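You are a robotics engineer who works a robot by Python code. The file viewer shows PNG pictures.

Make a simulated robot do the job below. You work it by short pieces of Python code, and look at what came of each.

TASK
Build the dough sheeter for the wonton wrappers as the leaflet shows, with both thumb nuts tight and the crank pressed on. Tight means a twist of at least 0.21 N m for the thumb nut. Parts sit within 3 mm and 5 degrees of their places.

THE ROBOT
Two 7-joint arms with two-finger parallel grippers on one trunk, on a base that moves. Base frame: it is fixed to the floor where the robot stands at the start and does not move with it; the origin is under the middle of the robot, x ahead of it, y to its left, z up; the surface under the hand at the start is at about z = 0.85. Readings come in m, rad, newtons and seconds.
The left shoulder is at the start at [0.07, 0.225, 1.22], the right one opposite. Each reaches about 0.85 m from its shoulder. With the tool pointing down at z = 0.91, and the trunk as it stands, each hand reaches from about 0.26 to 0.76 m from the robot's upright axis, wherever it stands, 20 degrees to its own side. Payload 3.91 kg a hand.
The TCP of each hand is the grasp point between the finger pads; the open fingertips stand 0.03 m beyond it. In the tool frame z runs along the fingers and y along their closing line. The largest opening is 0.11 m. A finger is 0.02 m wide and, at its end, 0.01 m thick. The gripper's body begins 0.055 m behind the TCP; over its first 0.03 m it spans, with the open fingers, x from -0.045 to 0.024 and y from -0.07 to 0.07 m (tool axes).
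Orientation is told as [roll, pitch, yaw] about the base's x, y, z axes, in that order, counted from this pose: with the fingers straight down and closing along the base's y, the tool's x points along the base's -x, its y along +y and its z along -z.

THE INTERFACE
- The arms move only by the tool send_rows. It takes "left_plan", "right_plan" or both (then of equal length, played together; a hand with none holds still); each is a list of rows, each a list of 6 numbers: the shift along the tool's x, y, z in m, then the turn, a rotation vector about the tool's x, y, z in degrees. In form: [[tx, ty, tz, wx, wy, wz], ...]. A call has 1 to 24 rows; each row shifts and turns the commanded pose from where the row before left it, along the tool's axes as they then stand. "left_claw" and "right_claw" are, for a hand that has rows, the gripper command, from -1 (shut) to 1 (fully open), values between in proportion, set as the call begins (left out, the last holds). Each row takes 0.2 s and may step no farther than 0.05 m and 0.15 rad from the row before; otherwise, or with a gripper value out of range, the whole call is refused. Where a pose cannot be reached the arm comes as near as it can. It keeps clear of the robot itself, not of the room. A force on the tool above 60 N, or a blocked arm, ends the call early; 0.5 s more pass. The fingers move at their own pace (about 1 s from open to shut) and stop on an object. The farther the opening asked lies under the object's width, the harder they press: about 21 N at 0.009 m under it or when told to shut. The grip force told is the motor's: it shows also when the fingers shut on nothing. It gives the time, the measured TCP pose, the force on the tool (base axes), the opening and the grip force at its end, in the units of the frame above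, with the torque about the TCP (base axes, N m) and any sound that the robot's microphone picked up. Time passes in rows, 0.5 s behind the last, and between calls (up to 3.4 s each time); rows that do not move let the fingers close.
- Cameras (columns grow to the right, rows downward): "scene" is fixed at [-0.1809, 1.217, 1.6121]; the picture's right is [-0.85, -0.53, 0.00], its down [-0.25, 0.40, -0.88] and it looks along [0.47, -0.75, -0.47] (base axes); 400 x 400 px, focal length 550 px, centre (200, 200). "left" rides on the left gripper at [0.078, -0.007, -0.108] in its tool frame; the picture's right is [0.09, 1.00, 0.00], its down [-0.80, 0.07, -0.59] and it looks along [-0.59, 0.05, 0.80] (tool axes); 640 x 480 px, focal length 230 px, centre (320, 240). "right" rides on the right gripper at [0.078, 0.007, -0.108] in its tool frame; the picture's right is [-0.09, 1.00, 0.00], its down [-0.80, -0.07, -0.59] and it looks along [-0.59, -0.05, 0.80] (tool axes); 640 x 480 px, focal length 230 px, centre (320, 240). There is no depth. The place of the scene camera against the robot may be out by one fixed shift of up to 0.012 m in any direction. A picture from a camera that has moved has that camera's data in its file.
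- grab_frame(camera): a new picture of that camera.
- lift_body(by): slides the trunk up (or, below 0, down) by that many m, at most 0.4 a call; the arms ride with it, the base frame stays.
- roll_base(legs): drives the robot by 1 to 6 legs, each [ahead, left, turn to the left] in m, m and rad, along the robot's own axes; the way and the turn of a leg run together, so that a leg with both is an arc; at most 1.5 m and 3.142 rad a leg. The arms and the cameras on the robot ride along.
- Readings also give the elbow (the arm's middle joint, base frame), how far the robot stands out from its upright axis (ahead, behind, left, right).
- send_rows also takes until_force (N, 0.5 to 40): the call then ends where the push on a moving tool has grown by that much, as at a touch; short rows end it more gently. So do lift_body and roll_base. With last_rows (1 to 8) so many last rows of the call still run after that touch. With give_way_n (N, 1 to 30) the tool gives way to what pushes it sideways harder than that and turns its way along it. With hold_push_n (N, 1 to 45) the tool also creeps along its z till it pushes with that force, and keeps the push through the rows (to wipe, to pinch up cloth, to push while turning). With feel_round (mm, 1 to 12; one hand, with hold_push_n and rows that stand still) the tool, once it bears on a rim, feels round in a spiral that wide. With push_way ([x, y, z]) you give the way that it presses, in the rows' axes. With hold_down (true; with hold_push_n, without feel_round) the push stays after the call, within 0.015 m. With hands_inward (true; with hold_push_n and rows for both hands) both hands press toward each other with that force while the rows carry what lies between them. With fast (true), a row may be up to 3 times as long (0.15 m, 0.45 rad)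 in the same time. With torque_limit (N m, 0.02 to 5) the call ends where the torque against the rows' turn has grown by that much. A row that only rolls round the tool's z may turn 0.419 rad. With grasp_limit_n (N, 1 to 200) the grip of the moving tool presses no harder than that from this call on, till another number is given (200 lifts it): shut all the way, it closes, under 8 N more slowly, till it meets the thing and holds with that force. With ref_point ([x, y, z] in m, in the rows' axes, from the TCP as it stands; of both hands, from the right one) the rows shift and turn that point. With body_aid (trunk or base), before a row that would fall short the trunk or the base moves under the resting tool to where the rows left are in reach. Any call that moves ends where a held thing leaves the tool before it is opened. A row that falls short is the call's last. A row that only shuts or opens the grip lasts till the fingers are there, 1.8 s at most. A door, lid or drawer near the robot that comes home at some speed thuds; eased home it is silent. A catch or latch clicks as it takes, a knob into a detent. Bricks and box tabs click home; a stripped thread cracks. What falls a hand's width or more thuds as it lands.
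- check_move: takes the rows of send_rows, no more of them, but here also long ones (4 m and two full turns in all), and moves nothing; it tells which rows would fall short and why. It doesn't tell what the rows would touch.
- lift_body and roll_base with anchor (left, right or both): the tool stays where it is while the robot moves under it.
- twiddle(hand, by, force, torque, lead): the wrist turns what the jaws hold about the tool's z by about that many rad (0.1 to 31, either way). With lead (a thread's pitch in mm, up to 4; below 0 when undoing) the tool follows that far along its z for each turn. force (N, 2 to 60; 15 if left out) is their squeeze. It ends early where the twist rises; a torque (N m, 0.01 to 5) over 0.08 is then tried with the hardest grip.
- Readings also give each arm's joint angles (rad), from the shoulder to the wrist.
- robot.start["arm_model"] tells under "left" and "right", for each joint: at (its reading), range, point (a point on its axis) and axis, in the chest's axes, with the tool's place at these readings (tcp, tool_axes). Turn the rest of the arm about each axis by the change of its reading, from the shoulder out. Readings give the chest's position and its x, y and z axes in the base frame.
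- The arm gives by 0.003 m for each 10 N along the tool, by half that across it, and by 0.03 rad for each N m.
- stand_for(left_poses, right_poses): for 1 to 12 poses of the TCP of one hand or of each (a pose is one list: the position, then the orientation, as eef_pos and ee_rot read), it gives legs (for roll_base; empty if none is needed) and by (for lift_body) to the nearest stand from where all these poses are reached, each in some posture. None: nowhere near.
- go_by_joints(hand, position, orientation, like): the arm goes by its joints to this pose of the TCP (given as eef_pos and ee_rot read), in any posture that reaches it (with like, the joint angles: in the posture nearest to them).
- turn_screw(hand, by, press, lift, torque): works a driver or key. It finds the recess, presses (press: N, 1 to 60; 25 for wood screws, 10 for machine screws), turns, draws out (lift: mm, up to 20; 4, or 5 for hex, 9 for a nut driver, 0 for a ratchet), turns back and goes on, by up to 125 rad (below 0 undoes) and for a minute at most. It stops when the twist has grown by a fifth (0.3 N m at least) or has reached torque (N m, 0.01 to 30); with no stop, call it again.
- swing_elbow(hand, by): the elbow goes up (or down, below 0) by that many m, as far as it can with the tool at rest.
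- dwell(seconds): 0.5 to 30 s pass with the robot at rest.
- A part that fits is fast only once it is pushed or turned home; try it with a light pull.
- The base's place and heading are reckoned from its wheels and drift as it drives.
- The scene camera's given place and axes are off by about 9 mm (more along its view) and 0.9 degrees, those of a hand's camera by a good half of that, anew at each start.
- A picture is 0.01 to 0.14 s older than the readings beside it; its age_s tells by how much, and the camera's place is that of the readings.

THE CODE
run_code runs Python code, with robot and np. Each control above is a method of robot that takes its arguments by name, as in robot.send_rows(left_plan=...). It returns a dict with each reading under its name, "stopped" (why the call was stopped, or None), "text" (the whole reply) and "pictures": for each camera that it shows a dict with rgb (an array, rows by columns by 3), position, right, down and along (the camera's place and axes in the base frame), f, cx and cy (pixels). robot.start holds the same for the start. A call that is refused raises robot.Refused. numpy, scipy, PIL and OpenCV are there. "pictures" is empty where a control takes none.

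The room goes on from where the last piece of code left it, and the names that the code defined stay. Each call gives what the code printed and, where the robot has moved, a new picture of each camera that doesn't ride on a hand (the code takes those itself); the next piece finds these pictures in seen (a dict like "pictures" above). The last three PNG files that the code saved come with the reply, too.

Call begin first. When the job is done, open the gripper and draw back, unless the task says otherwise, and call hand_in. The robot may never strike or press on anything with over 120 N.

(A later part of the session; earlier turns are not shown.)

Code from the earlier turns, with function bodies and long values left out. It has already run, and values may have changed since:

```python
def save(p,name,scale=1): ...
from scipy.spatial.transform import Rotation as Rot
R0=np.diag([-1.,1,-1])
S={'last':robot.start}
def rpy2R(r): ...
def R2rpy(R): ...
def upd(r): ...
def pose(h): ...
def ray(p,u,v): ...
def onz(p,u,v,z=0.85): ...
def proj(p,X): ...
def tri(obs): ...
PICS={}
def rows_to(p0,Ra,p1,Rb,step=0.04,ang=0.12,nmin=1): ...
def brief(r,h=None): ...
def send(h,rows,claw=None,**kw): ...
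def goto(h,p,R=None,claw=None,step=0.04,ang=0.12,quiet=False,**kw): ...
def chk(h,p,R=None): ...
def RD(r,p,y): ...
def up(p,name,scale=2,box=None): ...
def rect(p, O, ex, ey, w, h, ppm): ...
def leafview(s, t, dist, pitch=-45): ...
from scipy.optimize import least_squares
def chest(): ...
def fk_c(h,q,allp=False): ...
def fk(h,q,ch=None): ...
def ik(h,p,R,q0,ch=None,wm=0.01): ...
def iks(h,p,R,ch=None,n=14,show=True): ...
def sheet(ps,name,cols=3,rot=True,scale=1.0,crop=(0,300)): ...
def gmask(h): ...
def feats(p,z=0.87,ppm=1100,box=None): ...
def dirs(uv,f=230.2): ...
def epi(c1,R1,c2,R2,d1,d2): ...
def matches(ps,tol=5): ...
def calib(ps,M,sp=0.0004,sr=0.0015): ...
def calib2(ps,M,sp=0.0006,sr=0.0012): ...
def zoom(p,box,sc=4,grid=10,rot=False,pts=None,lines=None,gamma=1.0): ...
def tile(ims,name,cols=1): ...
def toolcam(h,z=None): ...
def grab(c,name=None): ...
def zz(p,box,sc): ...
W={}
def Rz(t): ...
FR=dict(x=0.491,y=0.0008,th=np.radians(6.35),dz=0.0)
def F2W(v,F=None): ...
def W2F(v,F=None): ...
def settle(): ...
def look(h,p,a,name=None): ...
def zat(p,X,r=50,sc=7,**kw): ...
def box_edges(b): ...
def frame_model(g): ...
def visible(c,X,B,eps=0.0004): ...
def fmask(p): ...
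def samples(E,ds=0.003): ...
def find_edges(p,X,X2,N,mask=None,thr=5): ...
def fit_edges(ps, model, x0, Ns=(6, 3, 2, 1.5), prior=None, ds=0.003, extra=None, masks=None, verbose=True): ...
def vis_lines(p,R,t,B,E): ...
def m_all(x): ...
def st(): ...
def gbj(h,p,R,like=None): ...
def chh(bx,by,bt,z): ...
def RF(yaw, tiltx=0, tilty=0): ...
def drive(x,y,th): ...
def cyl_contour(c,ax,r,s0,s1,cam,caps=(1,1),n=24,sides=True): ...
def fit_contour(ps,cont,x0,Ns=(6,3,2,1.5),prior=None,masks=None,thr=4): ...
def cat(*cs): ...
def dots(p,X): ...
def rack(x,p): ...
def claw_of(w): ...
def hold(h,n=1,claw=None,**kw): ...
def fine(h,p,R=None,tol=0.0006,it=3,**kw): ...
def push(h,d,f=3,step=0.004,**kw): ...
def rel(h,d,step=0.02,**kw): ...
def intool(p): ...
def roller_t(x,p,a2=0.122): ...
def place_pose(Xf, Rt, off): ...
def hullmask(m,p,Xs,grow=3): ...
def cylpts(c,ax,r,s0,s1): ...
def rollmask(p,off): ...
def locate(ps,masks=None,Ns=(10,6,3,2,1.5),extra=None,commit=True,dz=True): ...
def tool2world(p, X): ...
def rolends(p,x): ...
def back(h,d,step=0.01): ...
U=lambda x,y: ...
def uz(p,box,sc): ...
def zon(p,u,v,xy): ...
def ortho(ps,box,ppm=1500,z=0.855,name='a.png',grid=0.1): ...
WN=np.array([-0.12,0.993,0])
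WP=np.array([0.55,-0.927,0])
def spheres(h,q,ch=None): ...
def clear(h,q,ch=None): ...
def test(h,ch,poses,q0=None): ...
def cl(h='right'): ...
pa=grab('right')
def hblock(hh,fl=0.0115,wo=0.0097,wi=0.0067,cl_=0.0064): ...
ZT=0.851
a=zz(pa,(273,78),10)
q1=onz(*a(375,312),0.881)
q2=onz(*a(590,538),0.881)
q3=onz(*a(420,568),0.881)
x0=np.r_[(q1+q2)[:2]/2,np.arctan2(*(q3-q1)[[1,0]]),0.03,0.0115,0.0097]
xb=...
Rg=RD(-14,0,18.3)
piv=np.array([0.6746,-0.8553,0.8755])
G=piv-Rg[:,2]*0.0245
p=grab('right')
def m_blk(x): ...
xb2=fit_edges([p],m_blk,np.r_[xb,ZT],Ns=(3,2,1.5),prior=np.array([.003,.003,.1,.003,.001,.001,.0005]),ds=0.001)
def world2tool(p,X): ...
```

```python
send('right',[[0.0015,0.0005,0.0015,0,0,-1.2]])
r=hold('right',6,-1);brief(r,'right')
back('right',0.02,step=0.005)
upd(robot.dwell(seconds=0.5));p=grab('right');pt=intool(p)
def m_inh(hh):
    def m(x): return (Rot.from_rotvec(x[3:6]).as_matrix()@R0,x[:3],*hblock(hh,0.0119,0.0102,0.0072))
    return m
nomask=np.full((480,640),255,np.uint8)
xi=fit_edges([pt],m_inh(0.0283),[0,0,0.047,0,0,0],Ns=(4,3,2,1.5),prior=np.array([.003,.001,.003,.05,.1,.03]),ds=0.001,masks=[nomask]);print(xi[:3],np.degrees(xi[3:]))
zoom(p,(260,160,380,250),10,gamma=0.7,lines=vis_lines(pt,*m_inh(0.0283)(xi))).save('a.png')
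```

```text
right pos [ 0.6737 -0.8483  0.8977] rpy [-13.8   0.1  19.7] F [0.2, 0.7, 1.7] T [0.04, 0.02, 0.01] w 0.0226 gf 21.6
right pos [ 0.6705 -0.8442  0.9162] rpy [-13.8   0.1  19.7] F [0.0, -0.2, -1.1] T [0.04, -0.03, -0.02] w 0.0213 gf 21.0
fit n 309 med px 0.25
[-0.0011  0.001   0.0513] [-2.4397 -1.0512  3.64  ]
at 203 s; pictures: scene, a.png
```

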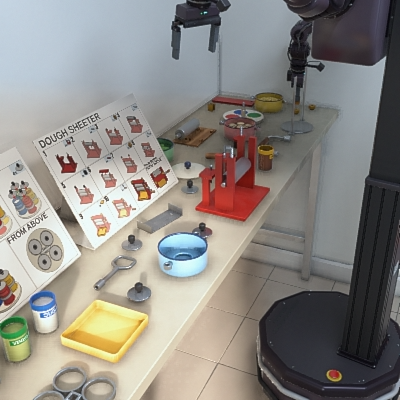

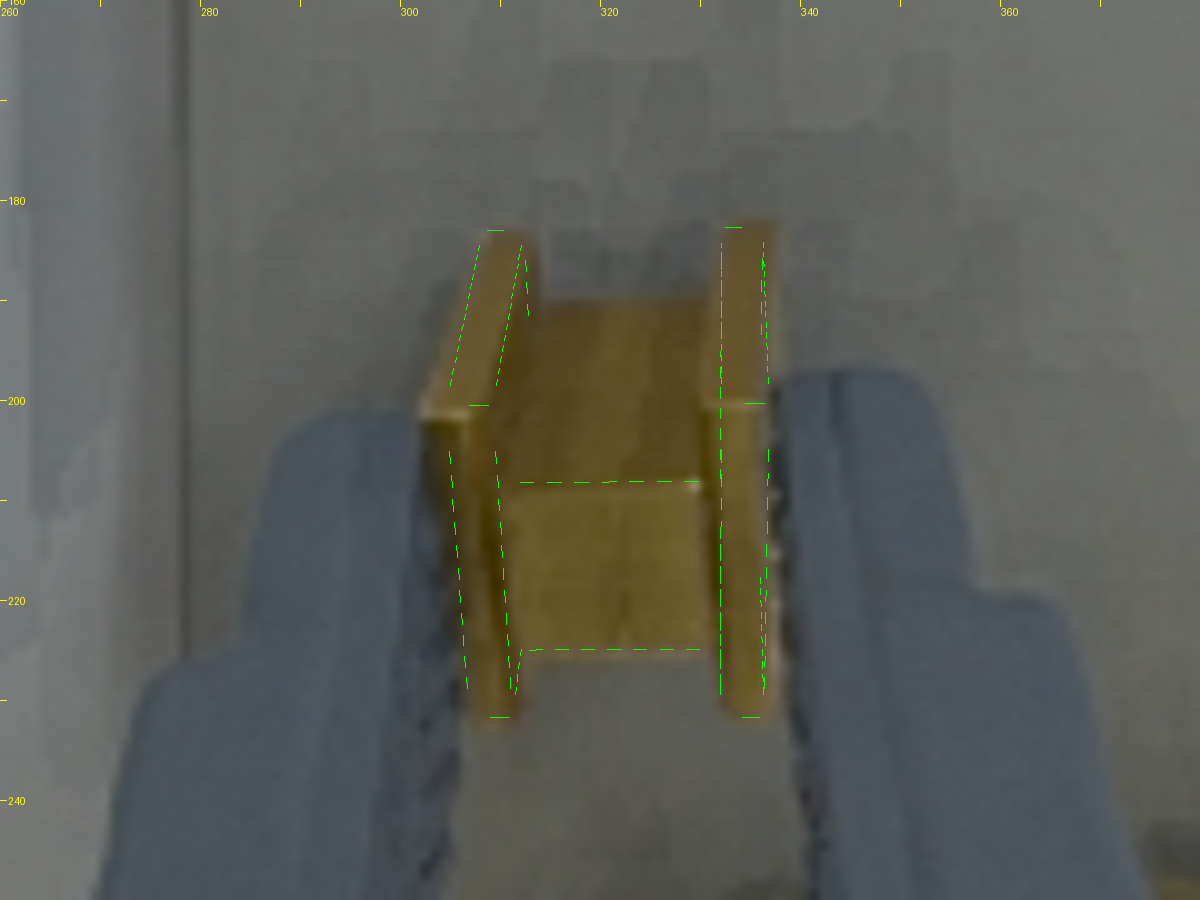

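```python
def pnp(pt,Xl,U,x0,prior):
    x0=np.array(x0,float)
    f=lambda x:np.r_[(proj(pt,Xl@(Rot.from_rotvec(x[3:6]).as_matrix()@R0).T+x[:3])-U).ravel(),(x-x0)/prior*0.4]
    s=least_squares(f,x0,x_scale=1e-3);print('pnp',s.x[:3],np.degrees(s.x[3:]),'res',np.round(s.fun[:U.size],1));return s.x
hh,fl,wo=0.0285,0.012,0.0107
Xl=np.array([[-fl,-wo,hh],[-fl,wo,hh],[-fl,-wo,0],[-fl,wo,0],[fl,-wo,hh],[fl,wo,hh]])
xi=pnp(pt,Xl,np.array([(302,201.3),(336.5,200.3),(308.3,183.2),(337.8,182),(306.8,233),(338.3,232.5)]),[0,0,0.047,0,0,0],np.array([.003,.002,.002,.2,.1,.05]))
goto('right',[0.69,-0.825,1.03],None,step=0.02);cl()
goto('right',[0.70,-0.78,1.15],RD(-10,0,12),step=0.025);cl()
goto('right',[0.72,-0.56,1.17],RD(0,0,6),step=0.03);cl()
upd(robot.dwell(seconds=0.5));p=grab('right');pt=intool(p)
zoom(p,(260,160,380,250),10,gamma=0.7,pts=proj(pt,Xl@(Rot.from_rotvec(xi[3:6]).as_matrix()@R0).T+xi[:3])).save('a.png')
```

```text
pnp [0.0003 0.0023 0.0483] [-5.2707 -1.0641  0.3074] res [ 0.1  0.1  0.  -0.2 -0.1  0.1  0.1 -0.1 -0.1  0.1 -0.2  0. ]
right pos [ 0.6896 -0.8255  1.0294] rpy [-13.8   0.1  19.7] F [0.5, 0.0, -1.5] T [-0.02, 0.01, -0.01] w 0.0213 gf 21.2
   el [0.4068, -0.7852, 1.4055] q [1.55, 1.304, -1.979, 1.429, -1.094, -0.183, 1.361] side 0.035(42) back 0.305(36) rod 0.069(46)
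right pos [ 0.7012 -0.7787  1.152 ] rpy [-10.1   0.2  12. ] F [0.4, 0.1, -0.3] T [-0.01, 0.03, -0.03] w 0.0213 gf 21.0
   el [0.4098, -0.7828, 1.4474] q [1.92, 1.279, -2.021, 1.552, -1.468, -0.079, 1.616] side 0.078(42) back 0.292(36) rod 0.145(46)
right pos [ 0.7194 -0.5598  1.169 ] rpy [-0.2 -0.3  6. ] F [-0.7, 0.2, -1.2] T [-0.02, 0.03, -0.04] w 0.0213 gf 20.4
   el [0.4907, -0.7348, 1.4919] q [2.033, 0.916, -2.122, 1.805, -1.333, 0.218, 2.304] side 0.140(8) back 0.249(40) rod 0.196(48)
at 210 s; pictures: scene, a.png
```

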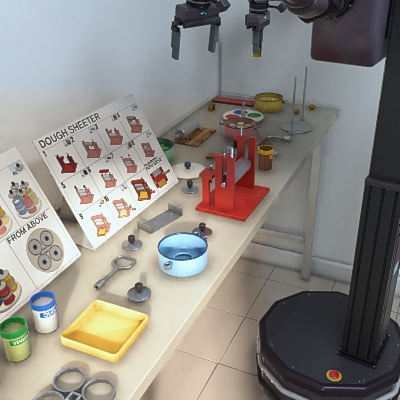

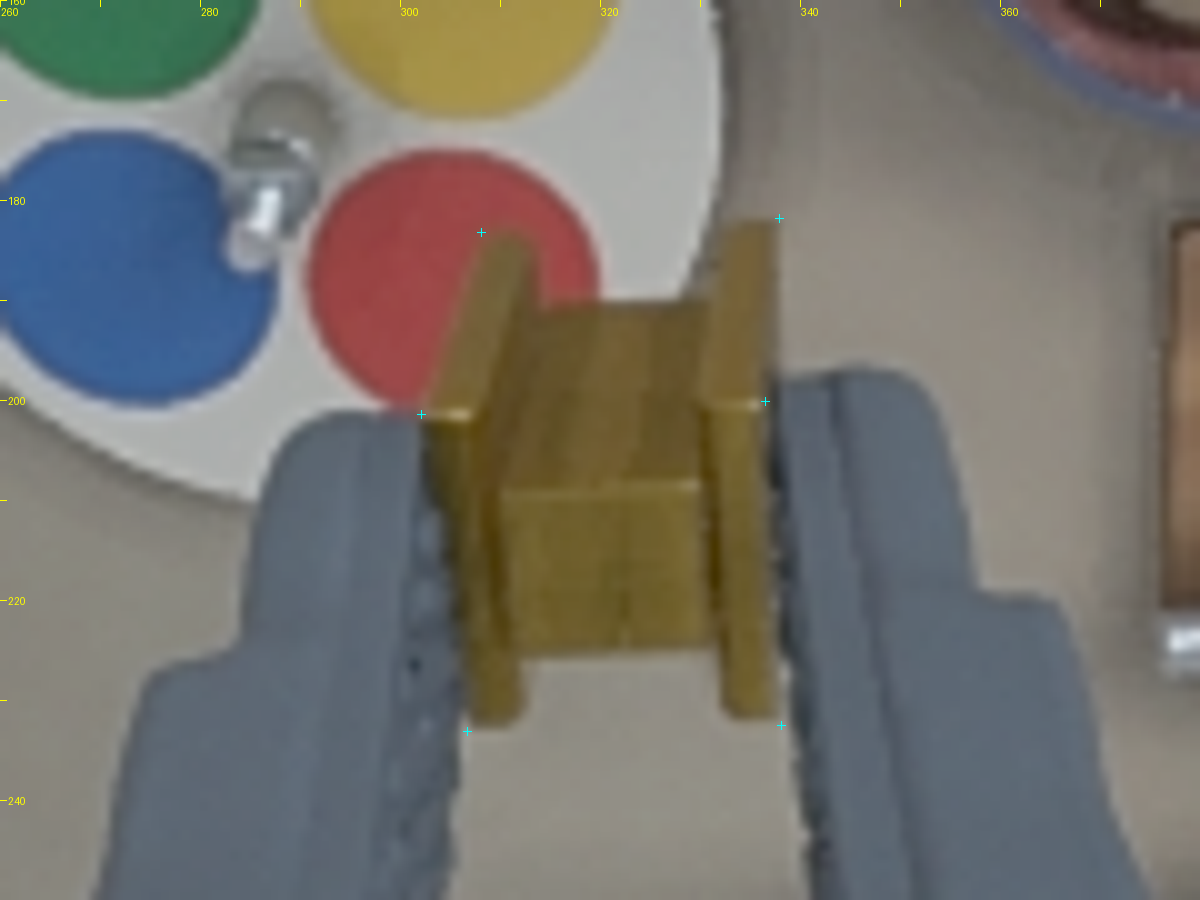

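```python
drive(0.02,0.02,0)
goto('right',pose('right')[0]+[0.03,0,0.06],None)
upd(robot.lift_body(by=-0.075));st()
goto('right',[0.53,-0.05,1.13],RD(0,0,6),step=0.03)
upd(robot.dwell(seconds=0.5));p=grab('right')
def blkmask(p,off=(0,0,0.047)):
    m=fmask(p);return hullmask(m,toolcam(p['hand']),np.array([[x,y,z] for x in(-.014,.014) for y in(-.014,.014) for z in(0.015,0.052)]))
EX=np.array([[-0.02,0.02,-0.064,0.064,0.926,0.966],[-0.0065,0.0065,-0.122,0.09,0.939,0.952]])
M=locate([p],[blkmask(p)],extra=EX)
zoom(p,(160,0,560,280),4,gamma=0.8,lines=vis_lines(p,*M),grid=20).save('a.png')
```

```text
base [0.0144, 0.0176, 0.004] None
right pos [ 0.5267 -0.2617  1.2297] rpy [-0.1 -0.1  6.3] F [-0.1, 0.4, -0.6] T [-0.02, 0.01, -0.01] w 0.0212 gf 21.2
left [0.3954 0.2998 1.2089] [  0.1 -10.  -19.3] q [2.728, 1.204, -2.349, 2.304, -1.44, 0.375, 2.232] el [0.1477, 0.5187, 1.4468]
right [ 0.527  -0.2599  1.1546] [-0.1 -0.2  6.3] q [2.203, 0.792, -2.222, 1.677, -1.349, 0.401, 2.253] el [0.2754, -0.4078, 1.4653]
base [0.0144, 0.0176, 0.004] chest [0.021, 0.0202, 1.3425] out [0.562, 0.265, 0.576, 0.508]
right pos [ 0.5296 -0.0493  1.1298] rpy [0.2 0.2 5.8] F [0.1, 0.1, -0.7] T [-0.04, 0.01, -0.01] w 0.0212 gf 21.5
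fit n 693 med px 0.14
frame [ 0.4903 -0.0015] th 6.43 dz 0.0002 change mm [2.4 0.7 0.9] deg -0.17
at 218 s; pictures: scene, a.png
```

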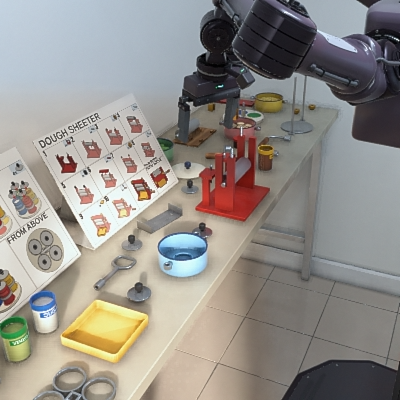

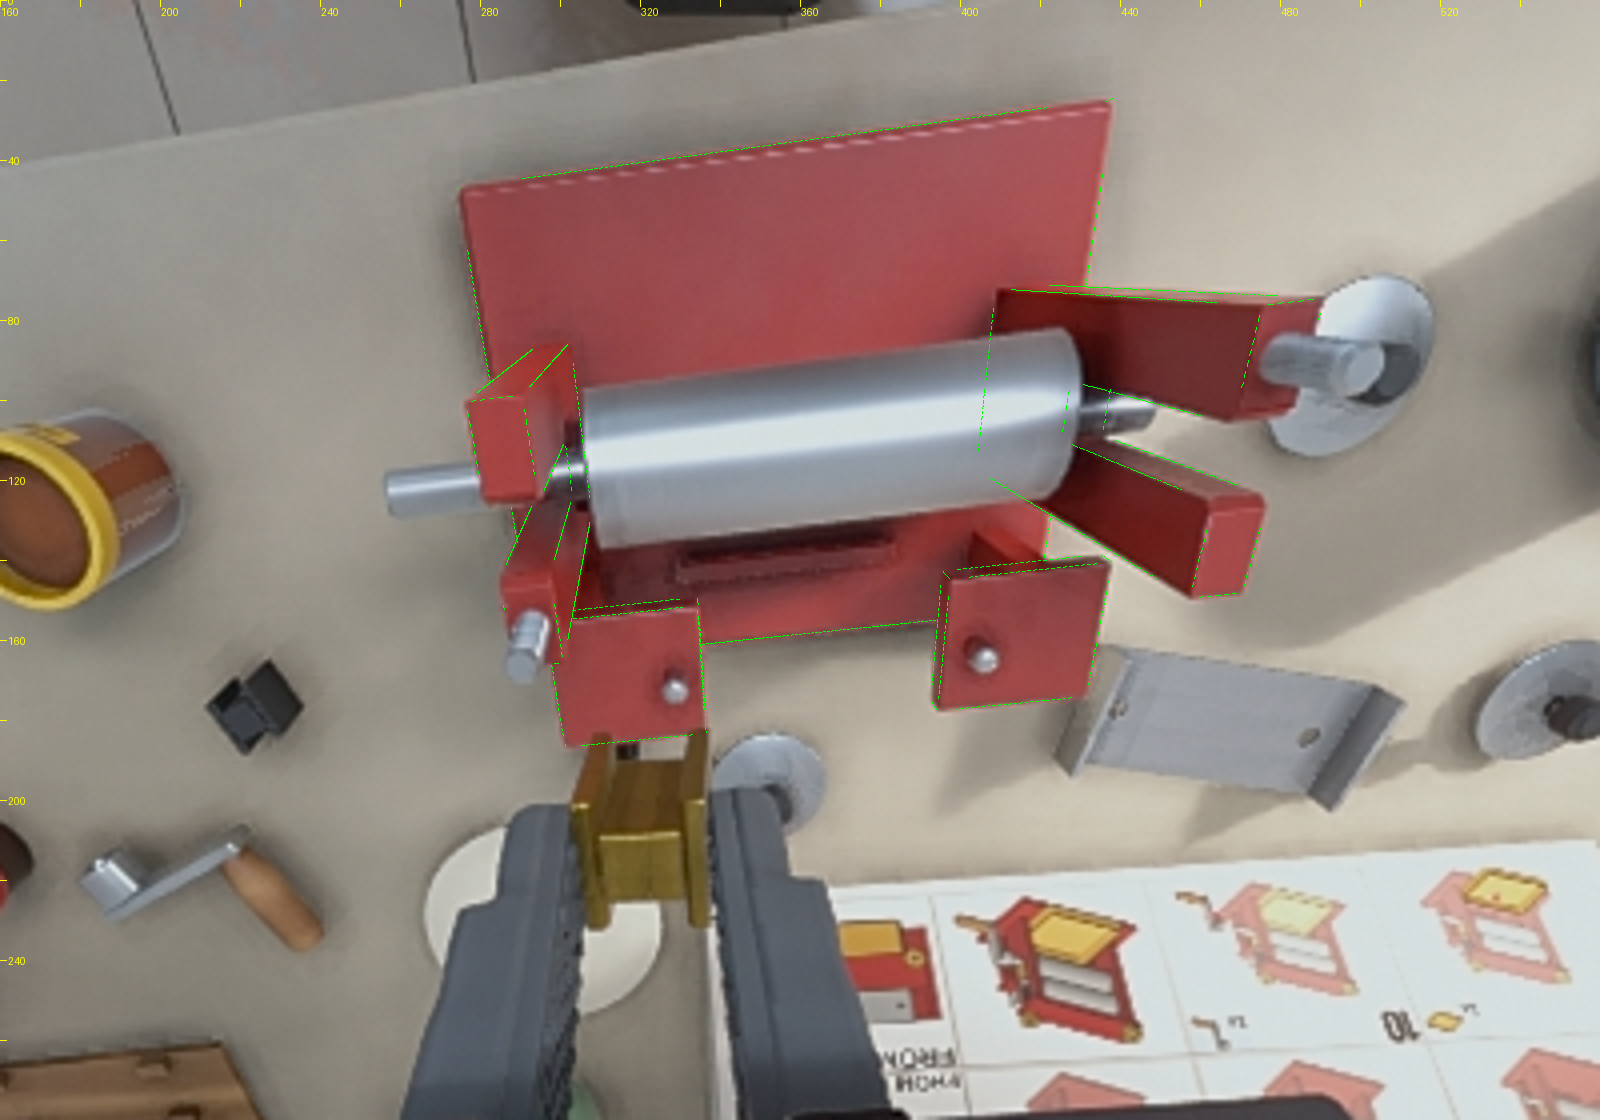

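```python
Rb=Rot.from_rotvec(xi[3:6]).as_matrix()@R0
Rt=Rz(np.radians(6))@Rb.T; spot=np.array([0.59,-0.285,ZT])
goto('right',[0.58,-0.285,1.10],Rt,step=0.035)
goto('right',spot+[0,0,0.012]-Rt@xi[:3],Rt,step=0.03)
r=push('right',[0,0,-0.02],f=2.5,step=0.002)
print('block bottom z',(pose('right')[0]+pose('right')[1]@xi[:3]))
hold('right',4,claw_of(0.04))
bp=pose('right')[0]+pose('right')[1]@xi[:3]
fine('right',[bp[0],bp[1],ZT+0.0285+0.019],RD(0,0,6))
upd(robot.dwell(seconds=0.5));p=grab('right')
def m_blk(x): return (Rz(x[2]),np.array([x[0],x[1],x[6]]),*hblock(x[3],x[4],x[5],x[5]-0.0033))
def fitblk(p,x0,Ns=(4,3,2,1.5)):
    x=fit_edges([p] if isinstance(p,dict) else p,m_blk,x0,Ns=Ns,prior=np.array([.003,.003,.1,.001,.0005,.0005,.0005]),ds=0.001);print(x,np.degrees(x[2]));return x
xb2=fitblk(p,np.r_[bp[:2],np.radians(6),0.0285,0.012,0.0105,ZT])
print(world2tool(p,[[xb2[0],xb2[1],xb2[6]+xb2[3]],[xb2[0],xb2[1],xb2[6]]]))
zoom(p,(260,160,380,250),10,gamma=0.7,lines=vis_lines(p,*m_blk(xb2))).save('a.png')
```

```text
right pos [ 0.5787 -0.2861  1.1006] rpy [-5.6  0.9  6.5] F [0.0, -0.7, -0.5] T [-0.04, -0.01, -0.04] w 0.0212 gf 20.7
right pos [ 0.5907 -0.2824  0.911 ] rpy [-5.   1.3  6. ] F [-0.5, 0.4, -1.5] T [0.02, -0.02, -0.02] w 0.0212 gf 20.8
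right pos [ 0.5919 -0.2802  0.9003] rpy [-5.2  1.1  6. ] F [-0.3, 0.3, -0.7] T [0.0, 0.03, 0.0] w 0.0213 gf 21.2
STOPPED: stopped in row 8 (right hand): the force on the tool changed by as much as was asked; the commanded pose now lies on the row's line, as far along as the tool got
block bottom z [ 0.5909 -0.2823  0.852 ]
right pos [ 0.5907 -0.2835  0.8979] rpy [-0.2  0.1  5.6] F [0.7, 0.0, -0.7] T [0.04, 0.02, 0.01] w 0.0399 gf 0.1
fit n 355 med px 0.17
[ 0.5893 -0.2836  0.142   0.0281  0.0114  0.0103  0.8539] 8.133720146499915
[[0.0013 0.0006 0.0163]
 [0.0011 0.0008 0.0444]]
at 228 s; pictures: scene, a.png
```

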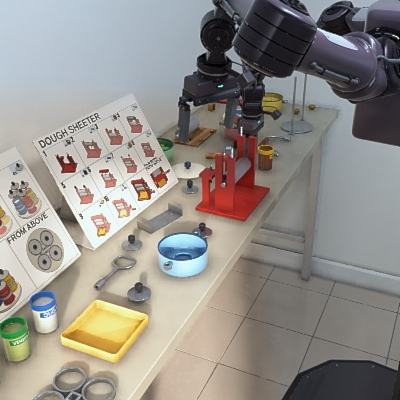

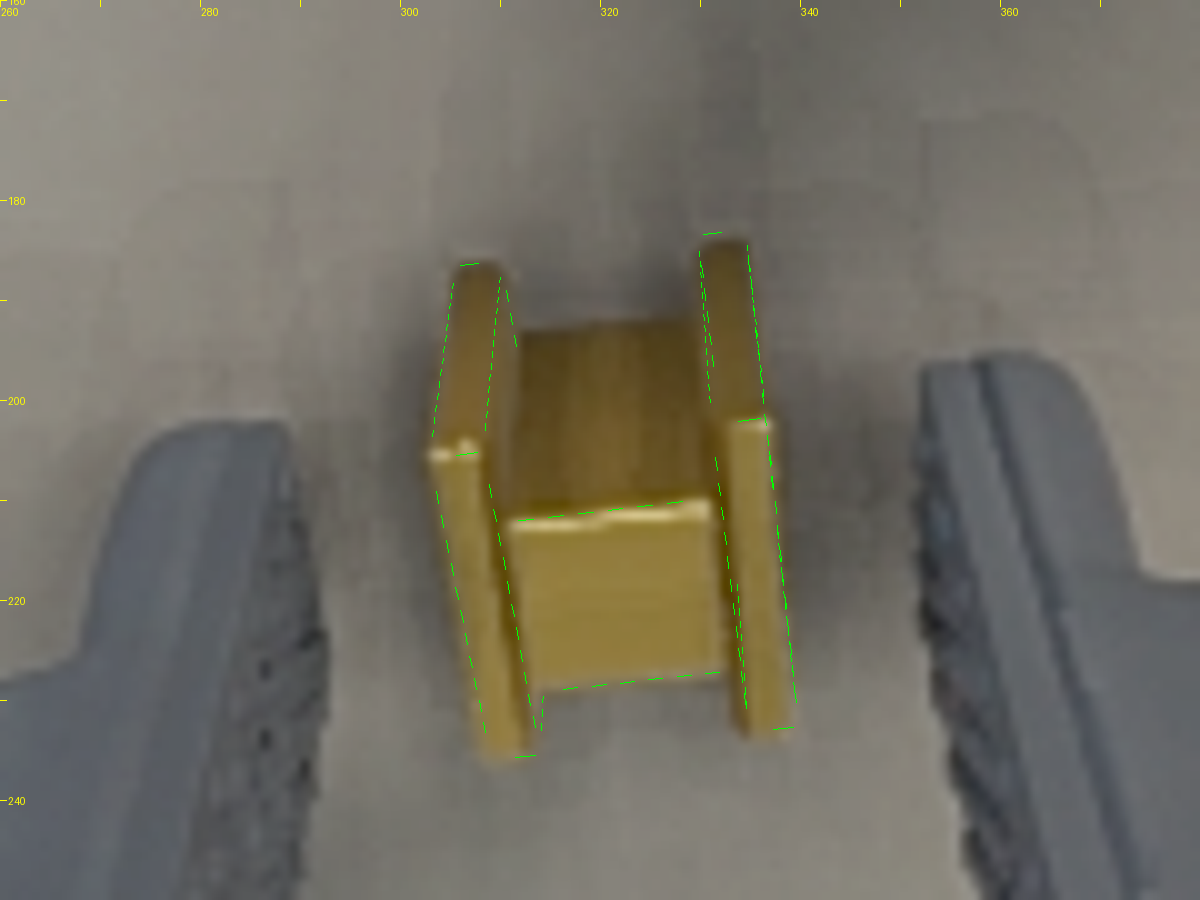

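```python
rel('right',[0,0,0.002])
r=hold('right',6,-1);brief(r,'right');zg=pose('right')[0][2]
rel('right',[0,0,0.03],step=0.01)
upd(robot.dwell(seconds=0.5));p=grab('right');pt=intool(p)
def m_inh(x): return (Rot.from_rotvec(x[3:6]).as_matrix()@R0,x[:3],*hblock(x[6],x[7],x[8],x[8]-0.0033))
def fitinh(p,zb,hh=0.0283,x=0,pitch=0):
    pt=intool(p);x=fit_edges([pt],m_inh,[x,0,zb,0,pitch,0,hh,0.0118,0.0106],Ns=(3,2,1.5),prior=np.array([.003,.0002,.0002,.01,.004,.005,.0005,.0005,.0005]),ds=0.001,masks=[nomask]);print(x[:3],np.degrees(x[3:6]),x[6:])
    return x
xi=fitinh(p,zg-0.852)
zoom(p,(260,160,380,250),10,gamma=0.7,lines=vis_lines(pt,*m_inh(xi))).save('a.png')
goto('right',[0.58,-0.27,1.11],RF(0),step=0.03)
goto('right',place_pose([0,-0.076,1.062],RF(0),xi[:3]),RF(0),step=0.03)
upd(robot.dwell(seconds=0.5));p=grab('right')
M=locate([p],[blkmask(p)],extra=EX,Ns=(4,2,1.5))
print(W2F(tool2world(p,xi[:3])))
zoom(p,(200,40,520,260),5,gamma=0.8,lines=vis_lines(p,*M),grid=20).save('b.png')
```

```text
right pos [ 0.5907 -0.2844  0.8997] rpy [-0.2  0.1  5.6] F [1.2, -0.1, 0.1] T [0.05, -0.02, 0.03] w 0.0399 gf 0.0
right pos [ 0.5912 -0.2847  0.9   ] rpy [-0.2  0.3  5.5] F [0.2, 0.6, 0.6] T [-0.04, 0.0, 0.0] w 0.0204 gf 21.1
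right pos [ 0.5914 -0.282   0.9296] rpy [-0.1  0.3  5.5] F [0.2, 0.0, -0.4] T [-0.01, -0.01, 0.0] w 0.0204 gf 20.6
fit n 354 med px 0.14
[0.0104 0.0009 0.0287] [-0.5669  5.9785  0.1554] [0.0207 0.0106 0.0092]
right pos [ 0.5786 -0.2716  1.1103] rpy [-0.2  0.   6.6] F [-0.1, -0.2, -0.1] T [-0.01, -0.02, 0.0] w 0.0204 gf 21.1
right pos [ 0.5122 -0.0878  1.0921] rpy [-1.4 -0.5  5.7] F [5.7, -17.8, 4.2] T [-0.7, -0.24, -0.14] w 0.0207 gf 21.2
fit n 742 med px 0.13
frame [ 0.49   -0.0015] th 6.60 dz 0.0001 change mm [-0.3 -0.  -0.1] deg 0.16
[ 0.0024 -0.0878  1.0632]
at 236 s; pictures: scene, a.png, b.png
```

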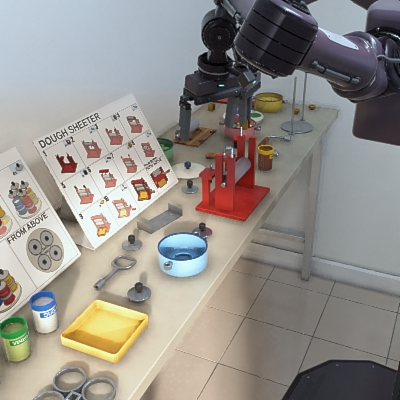

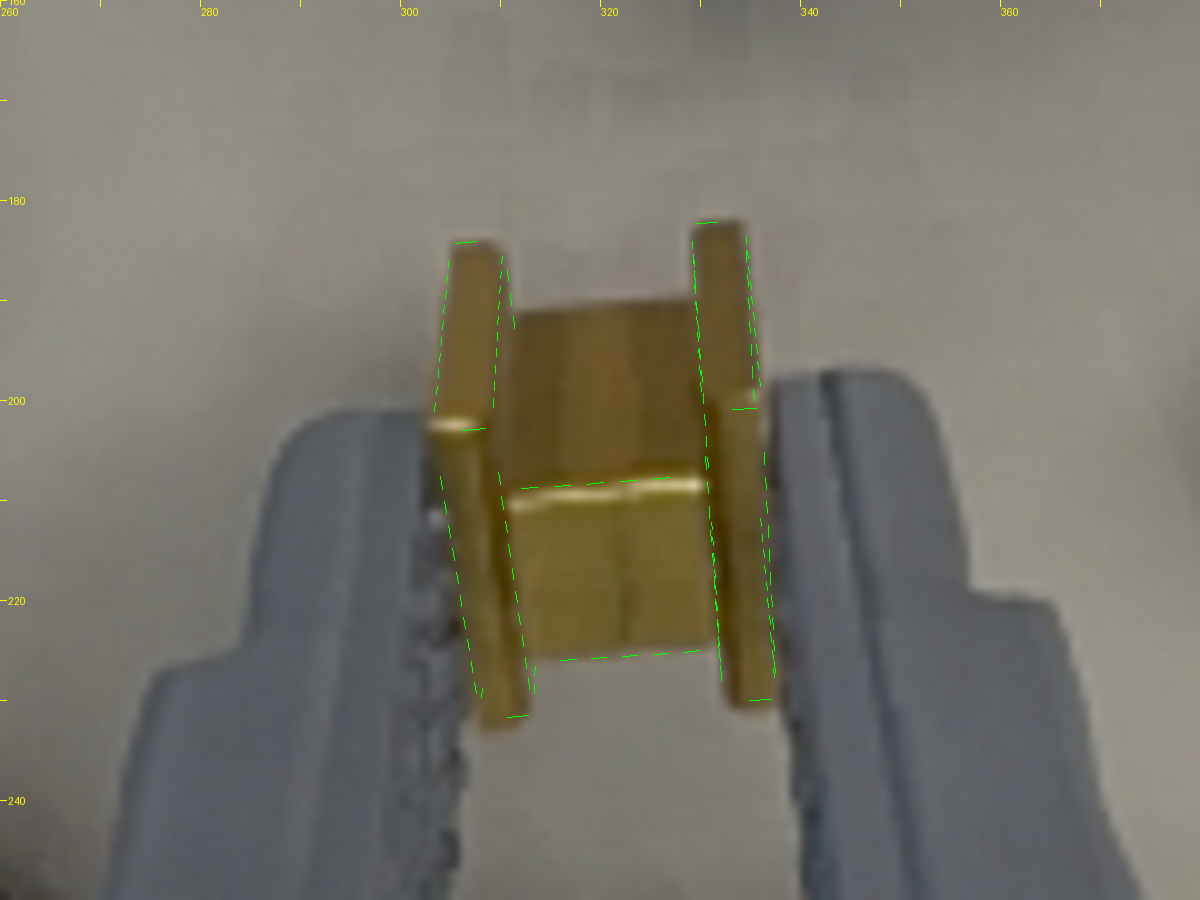

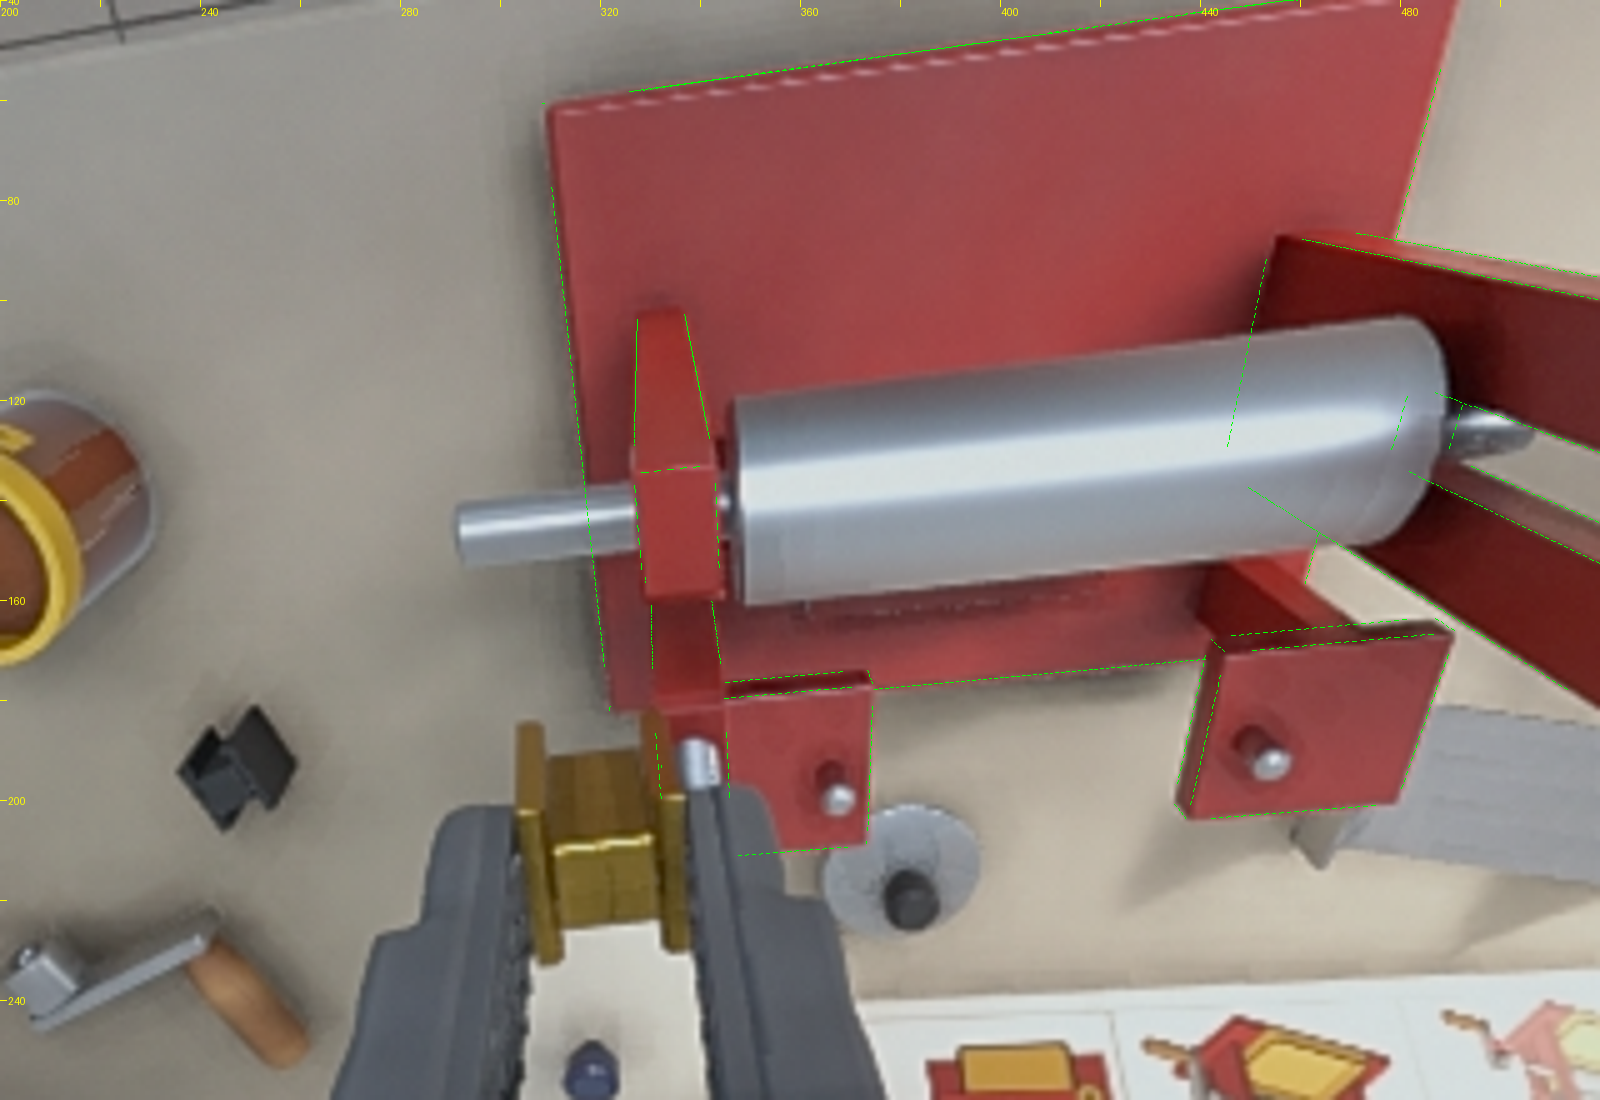

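```python
rel('right',[0.003,-0.03,0],step=0.01)
rel('right',[0,0,0.03])
upd(robot.dwell(seconds=0.5));p=grab('right');pt=intool(p)
def rho(r,s): return np.sign(r)*s*np.sqrt(np.log1p((r/s)**2))
def fit_edges(ps,model,x0,Ns=(6,3,2,1.5),prior=None,ds=0.003,extra=None,masks=None,verbose=True):
    x=np.array(x0,float);x0=x.copy();idx,tt=samples(model(x)[3],ds)
    def pts(x):
        R,t,B,E=model(x);Xl=E[idx,0]*(1-tt)+E[idx,1]*tt;return Xl,Xl@R.T+t,(Xl+0.01*(E[idx,1]-E[idx,0]))@R.T+t,R,t,B
    for N in Ns:
        Xl,X,X2,R,t,B=pts(x);ob=[]
        if extra is not None: B=np.vstack([B,extra])
        for k,p in enumerate(ps):
            ok,u,n,w=find_edges(p,X,X2,N,None if masks is None else masks[k]);ok&=visible(R.T@(p['position']-t),Xl,B);ob.append((p,ok,u[ok],n[ok],w[ok]))
        def res(x):
            X=pts(x)[1];return np.concatenate([((proj(p,X[ok])-u)*n).sum(1)*w for p,ok,u,n,w in ob])
        def f(x):
            r=rho(res(x),max(0.4,N/5));return r if prior is None else np.r_[r,(x-x0)/prior*1.0]
        x=least_squares(f,x,x_scale=0.001).x
    r=res(x)
    if verbose: print('fit n',len(r),'med px %.2f'%np.median(np.abs(r)))
    return x
def fitinh(p,zb,hh=0.0283,x=0,pitch=0):
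    pt=intool(p);x=fit_edges([pt],m_inh,[x,0,zb,0,pitch,0,hh,0.0118,0.0104],Ns=(3,2,1.5),prior=np.array([.003,.0003,.0001,.03,.02,.01,.0001,.0001,.0001]),ds=0.001,masks=[nomask]);print(x[:3],np.degrees(x[3:6]),x[6:])
    return x
xi=fitinh(p,0.048)
zoom(p,(260,160,380,250),10,gamma=0.7,lines=vis_lines(pt,*m_inh(xi))).save('a.png')
```

```text
right pos [ 0.5124 -0.1038  1.0901] rpy [ 0.2 -0.2  6.5] F [-0.7, 0.1, -0.6] T [0.03, -0.04, 0.01] w 0.0207 gf 21.0
right pos [ 0.5115 -0.1056  1.1222] rpy [ 0.1 -0.3  6.5] F [-0.4, 0.2, -1.0] T [0.03, -0.02, -0.02] w 0.0207 gf 20.6
fit n 317 med px 0.23
[ 0.0011 -0.0005  0.048 ] [ 0.6901 -0.6077 -0.6421] [0.0283 0.0118 0.0103]
at 239 s; pictures: scene, a.png
```

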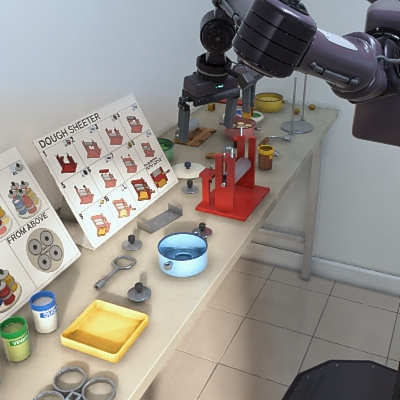

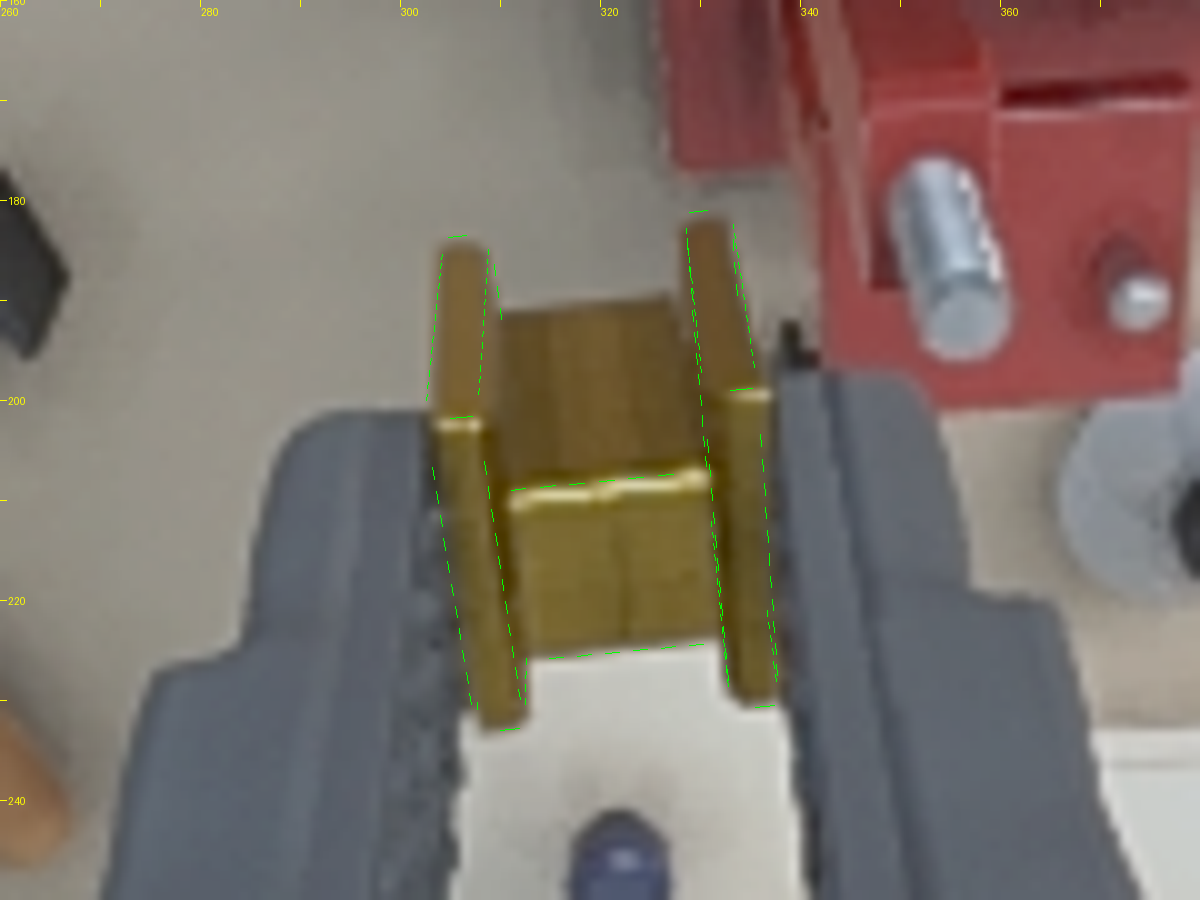

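```python
def align(h,off,target,maskf,R,n=2,tol=0.0004,extra=None):
    for k in range(n+1):
        upd(robot.dwell(seconds=0.5));p=grab(h)
        M=locate([p],[maskf(p)],extra=EX if extra is None else extra,Ns=(3,2,1.5))
        c=W2F(tool2world(p,off));e_=np.array(target)-c;Rc=pose(h)[1];rv=Rot.from_matrix(R()@Rc.T).as_rotvec()
        print('  part at',c,'err mm',np.round(e_*1e3,1),'rot err',np.round(np.degrees(rv),2))
        if k==n or (np.linalg.norm(e_[:2])<tol and np.linalg.norm(rv)<0.008): break
        Rn=R() if np.linalg.norm(rv)>0.005 else Rc
        goto(h,pose(h)[0]+Rz(FR['th'])@e_+Rc@off-Rn@off,Rn,quiet=True)
    return p,M
offB=xi[:3].copy()
goto('right',place_pose([0,-0.076,1.072],RF(0),offB),RF(0),step=0.02)
p,M=align('right',offB,[0,-0.076,1.072],blkmask,lambda:RF(0),n=1)
r=push('right',[0,0,-0.040],f=3)
p,M=align('right',offB,[0,-0.076,1.032],blkmask,lambda:RF(0))
zoom(p,(250,110,410,250),8,gamma=0.8,grid=10).save('a.png')
```

```text
right pos [ 0.5009 -0.0741  1.1185] rpy [0.1 0.3 6.4] F [0.0, -0.2, -1.3] T [0.0, 0.01, -0.01] w 0.0207 gf 21.2
fit n 784 med px 0.15
frame [ 0.4888 -0.0005] th 6.51 dz 0.0003 change mm [-1.2  1.   0.2] deg -0.09
  part at [ 0.0021 -0.0753  1.0709] err mm [-2.1 -0.7  1.1] rot err [-0.02 -0.29  0.09]
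fit n 785 med px 0.16
frame [ 0.4903 -0.0006] th 6.41 dz -0.0003 change mm [ 1.5 -0.2 -0.6] deg -0.10
  part at [ 0.0001 -0.0765  1.072 ] err mm [-0.1  0.5 -0. ] rot err [ 0.3   0.38 -0.01]
right pos [ 0.4999 -0.0768  1.0784] rpy [-0.3 -0.3  6.4] F [0.3, 0.1, -0.4] T [0.01, 0.0, 0.0] w 0.0207 gf 20.6
fit n 733 med px 0.16
frame [ 0.4897 -0.0012] th 6.33 dz -0.0006 change mm [-0.6 -0.6 -0.3] deg -0.07
  part at [ 0.0006 -0.0768  1.0326] err mm [-0.6  0.8 -0.6] rot err [ 0.3   0.38 -0.08]
fit n 721 med px 0.14
frame [ 0.4897 -0.0006] th 6.44 dz 0.0001 change mm [-0.1  0.6  0.6] deg 0.10
  part at [-0.0006 -0.0756  1.0317] err mm [ 0.6 -0.4  0.3] rot err [-0.11 -0.01 -0.15]
fit n 719 med px 0.14
frame [ 0.49  -0.001] th 6.43 dz -0.0001 change mm [ 0.4 -0.4 -0.1] deg -0.00
  part at [ 0.0004 -0.0761  1.0318] err mm [-0.4  0.1  0.2] rot err [-0.11 -0.01 -0.16]
at 248 s; pictures: scene, a.png
```

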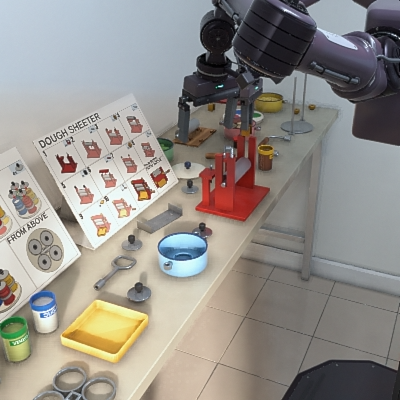

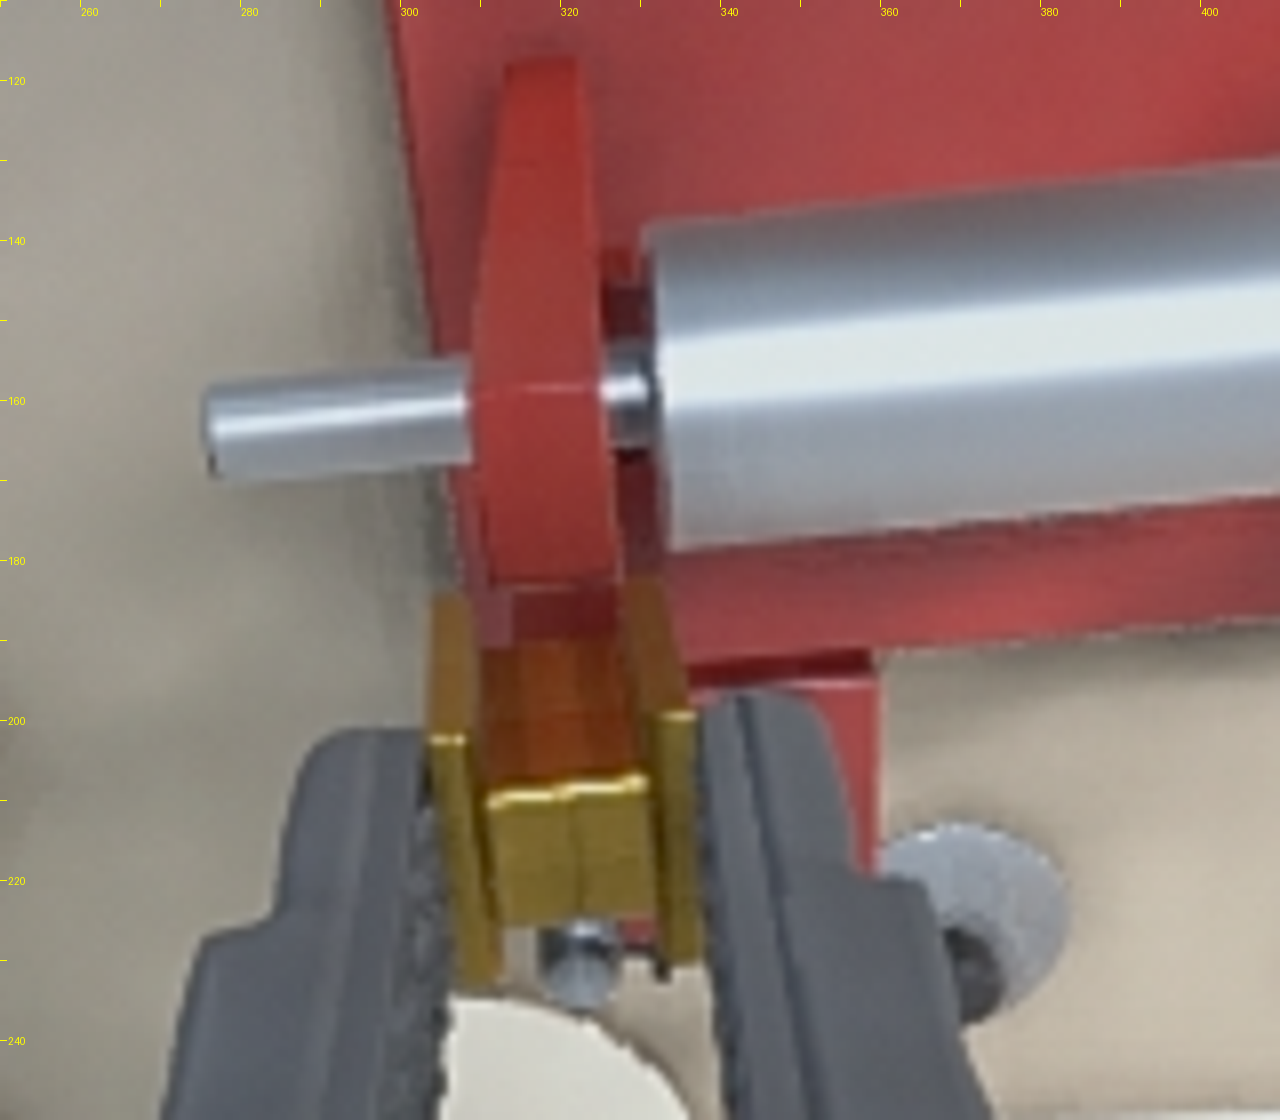

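```python
r=push('right',[0,0,-0.03],f=3,step=0.002)
print('bottom',W2F(pose('right')[0]+pose('right')[1]@offB))
if not r['stopped']:
    r=push('right',[0,0,-0.053],f=3.5,step=0.003)
    print('bottom',W2F(pose('right')[0]+pose('right')[1]@offB))
upd(robot.dwell(seconds=0.5));brief(S['last'],'right');p=grab('right')
zoom(p,(220,110,440,280),6,gamma=0.8,grid=10).save('a.png')
```

```text
right pos [ 0.4985 -0.0755  1.0488] rpy [0.  0.2 6.5] F [-1.9, -0.7, -1.6] T [-0.06, 0.09, 0.02] w 0.0206 gf 21.0
STOPPED: stopped in row 16 (right hand): the force on the tool changed by as much as was asked; the commanded pose now lies on the row's line, as far along as the tool got
bottom [-0.0012 -0.0754  1.0009]
right pos [ 0.4985 -0.0755  1.0489] rpy [0.  0.2 6.5] F [-2.4, -1.6, -2.4] T [-0.03, 0.09, 0.01] w 0.0206 gf 21.5
at 252 s; pictures: scene, a.png
```

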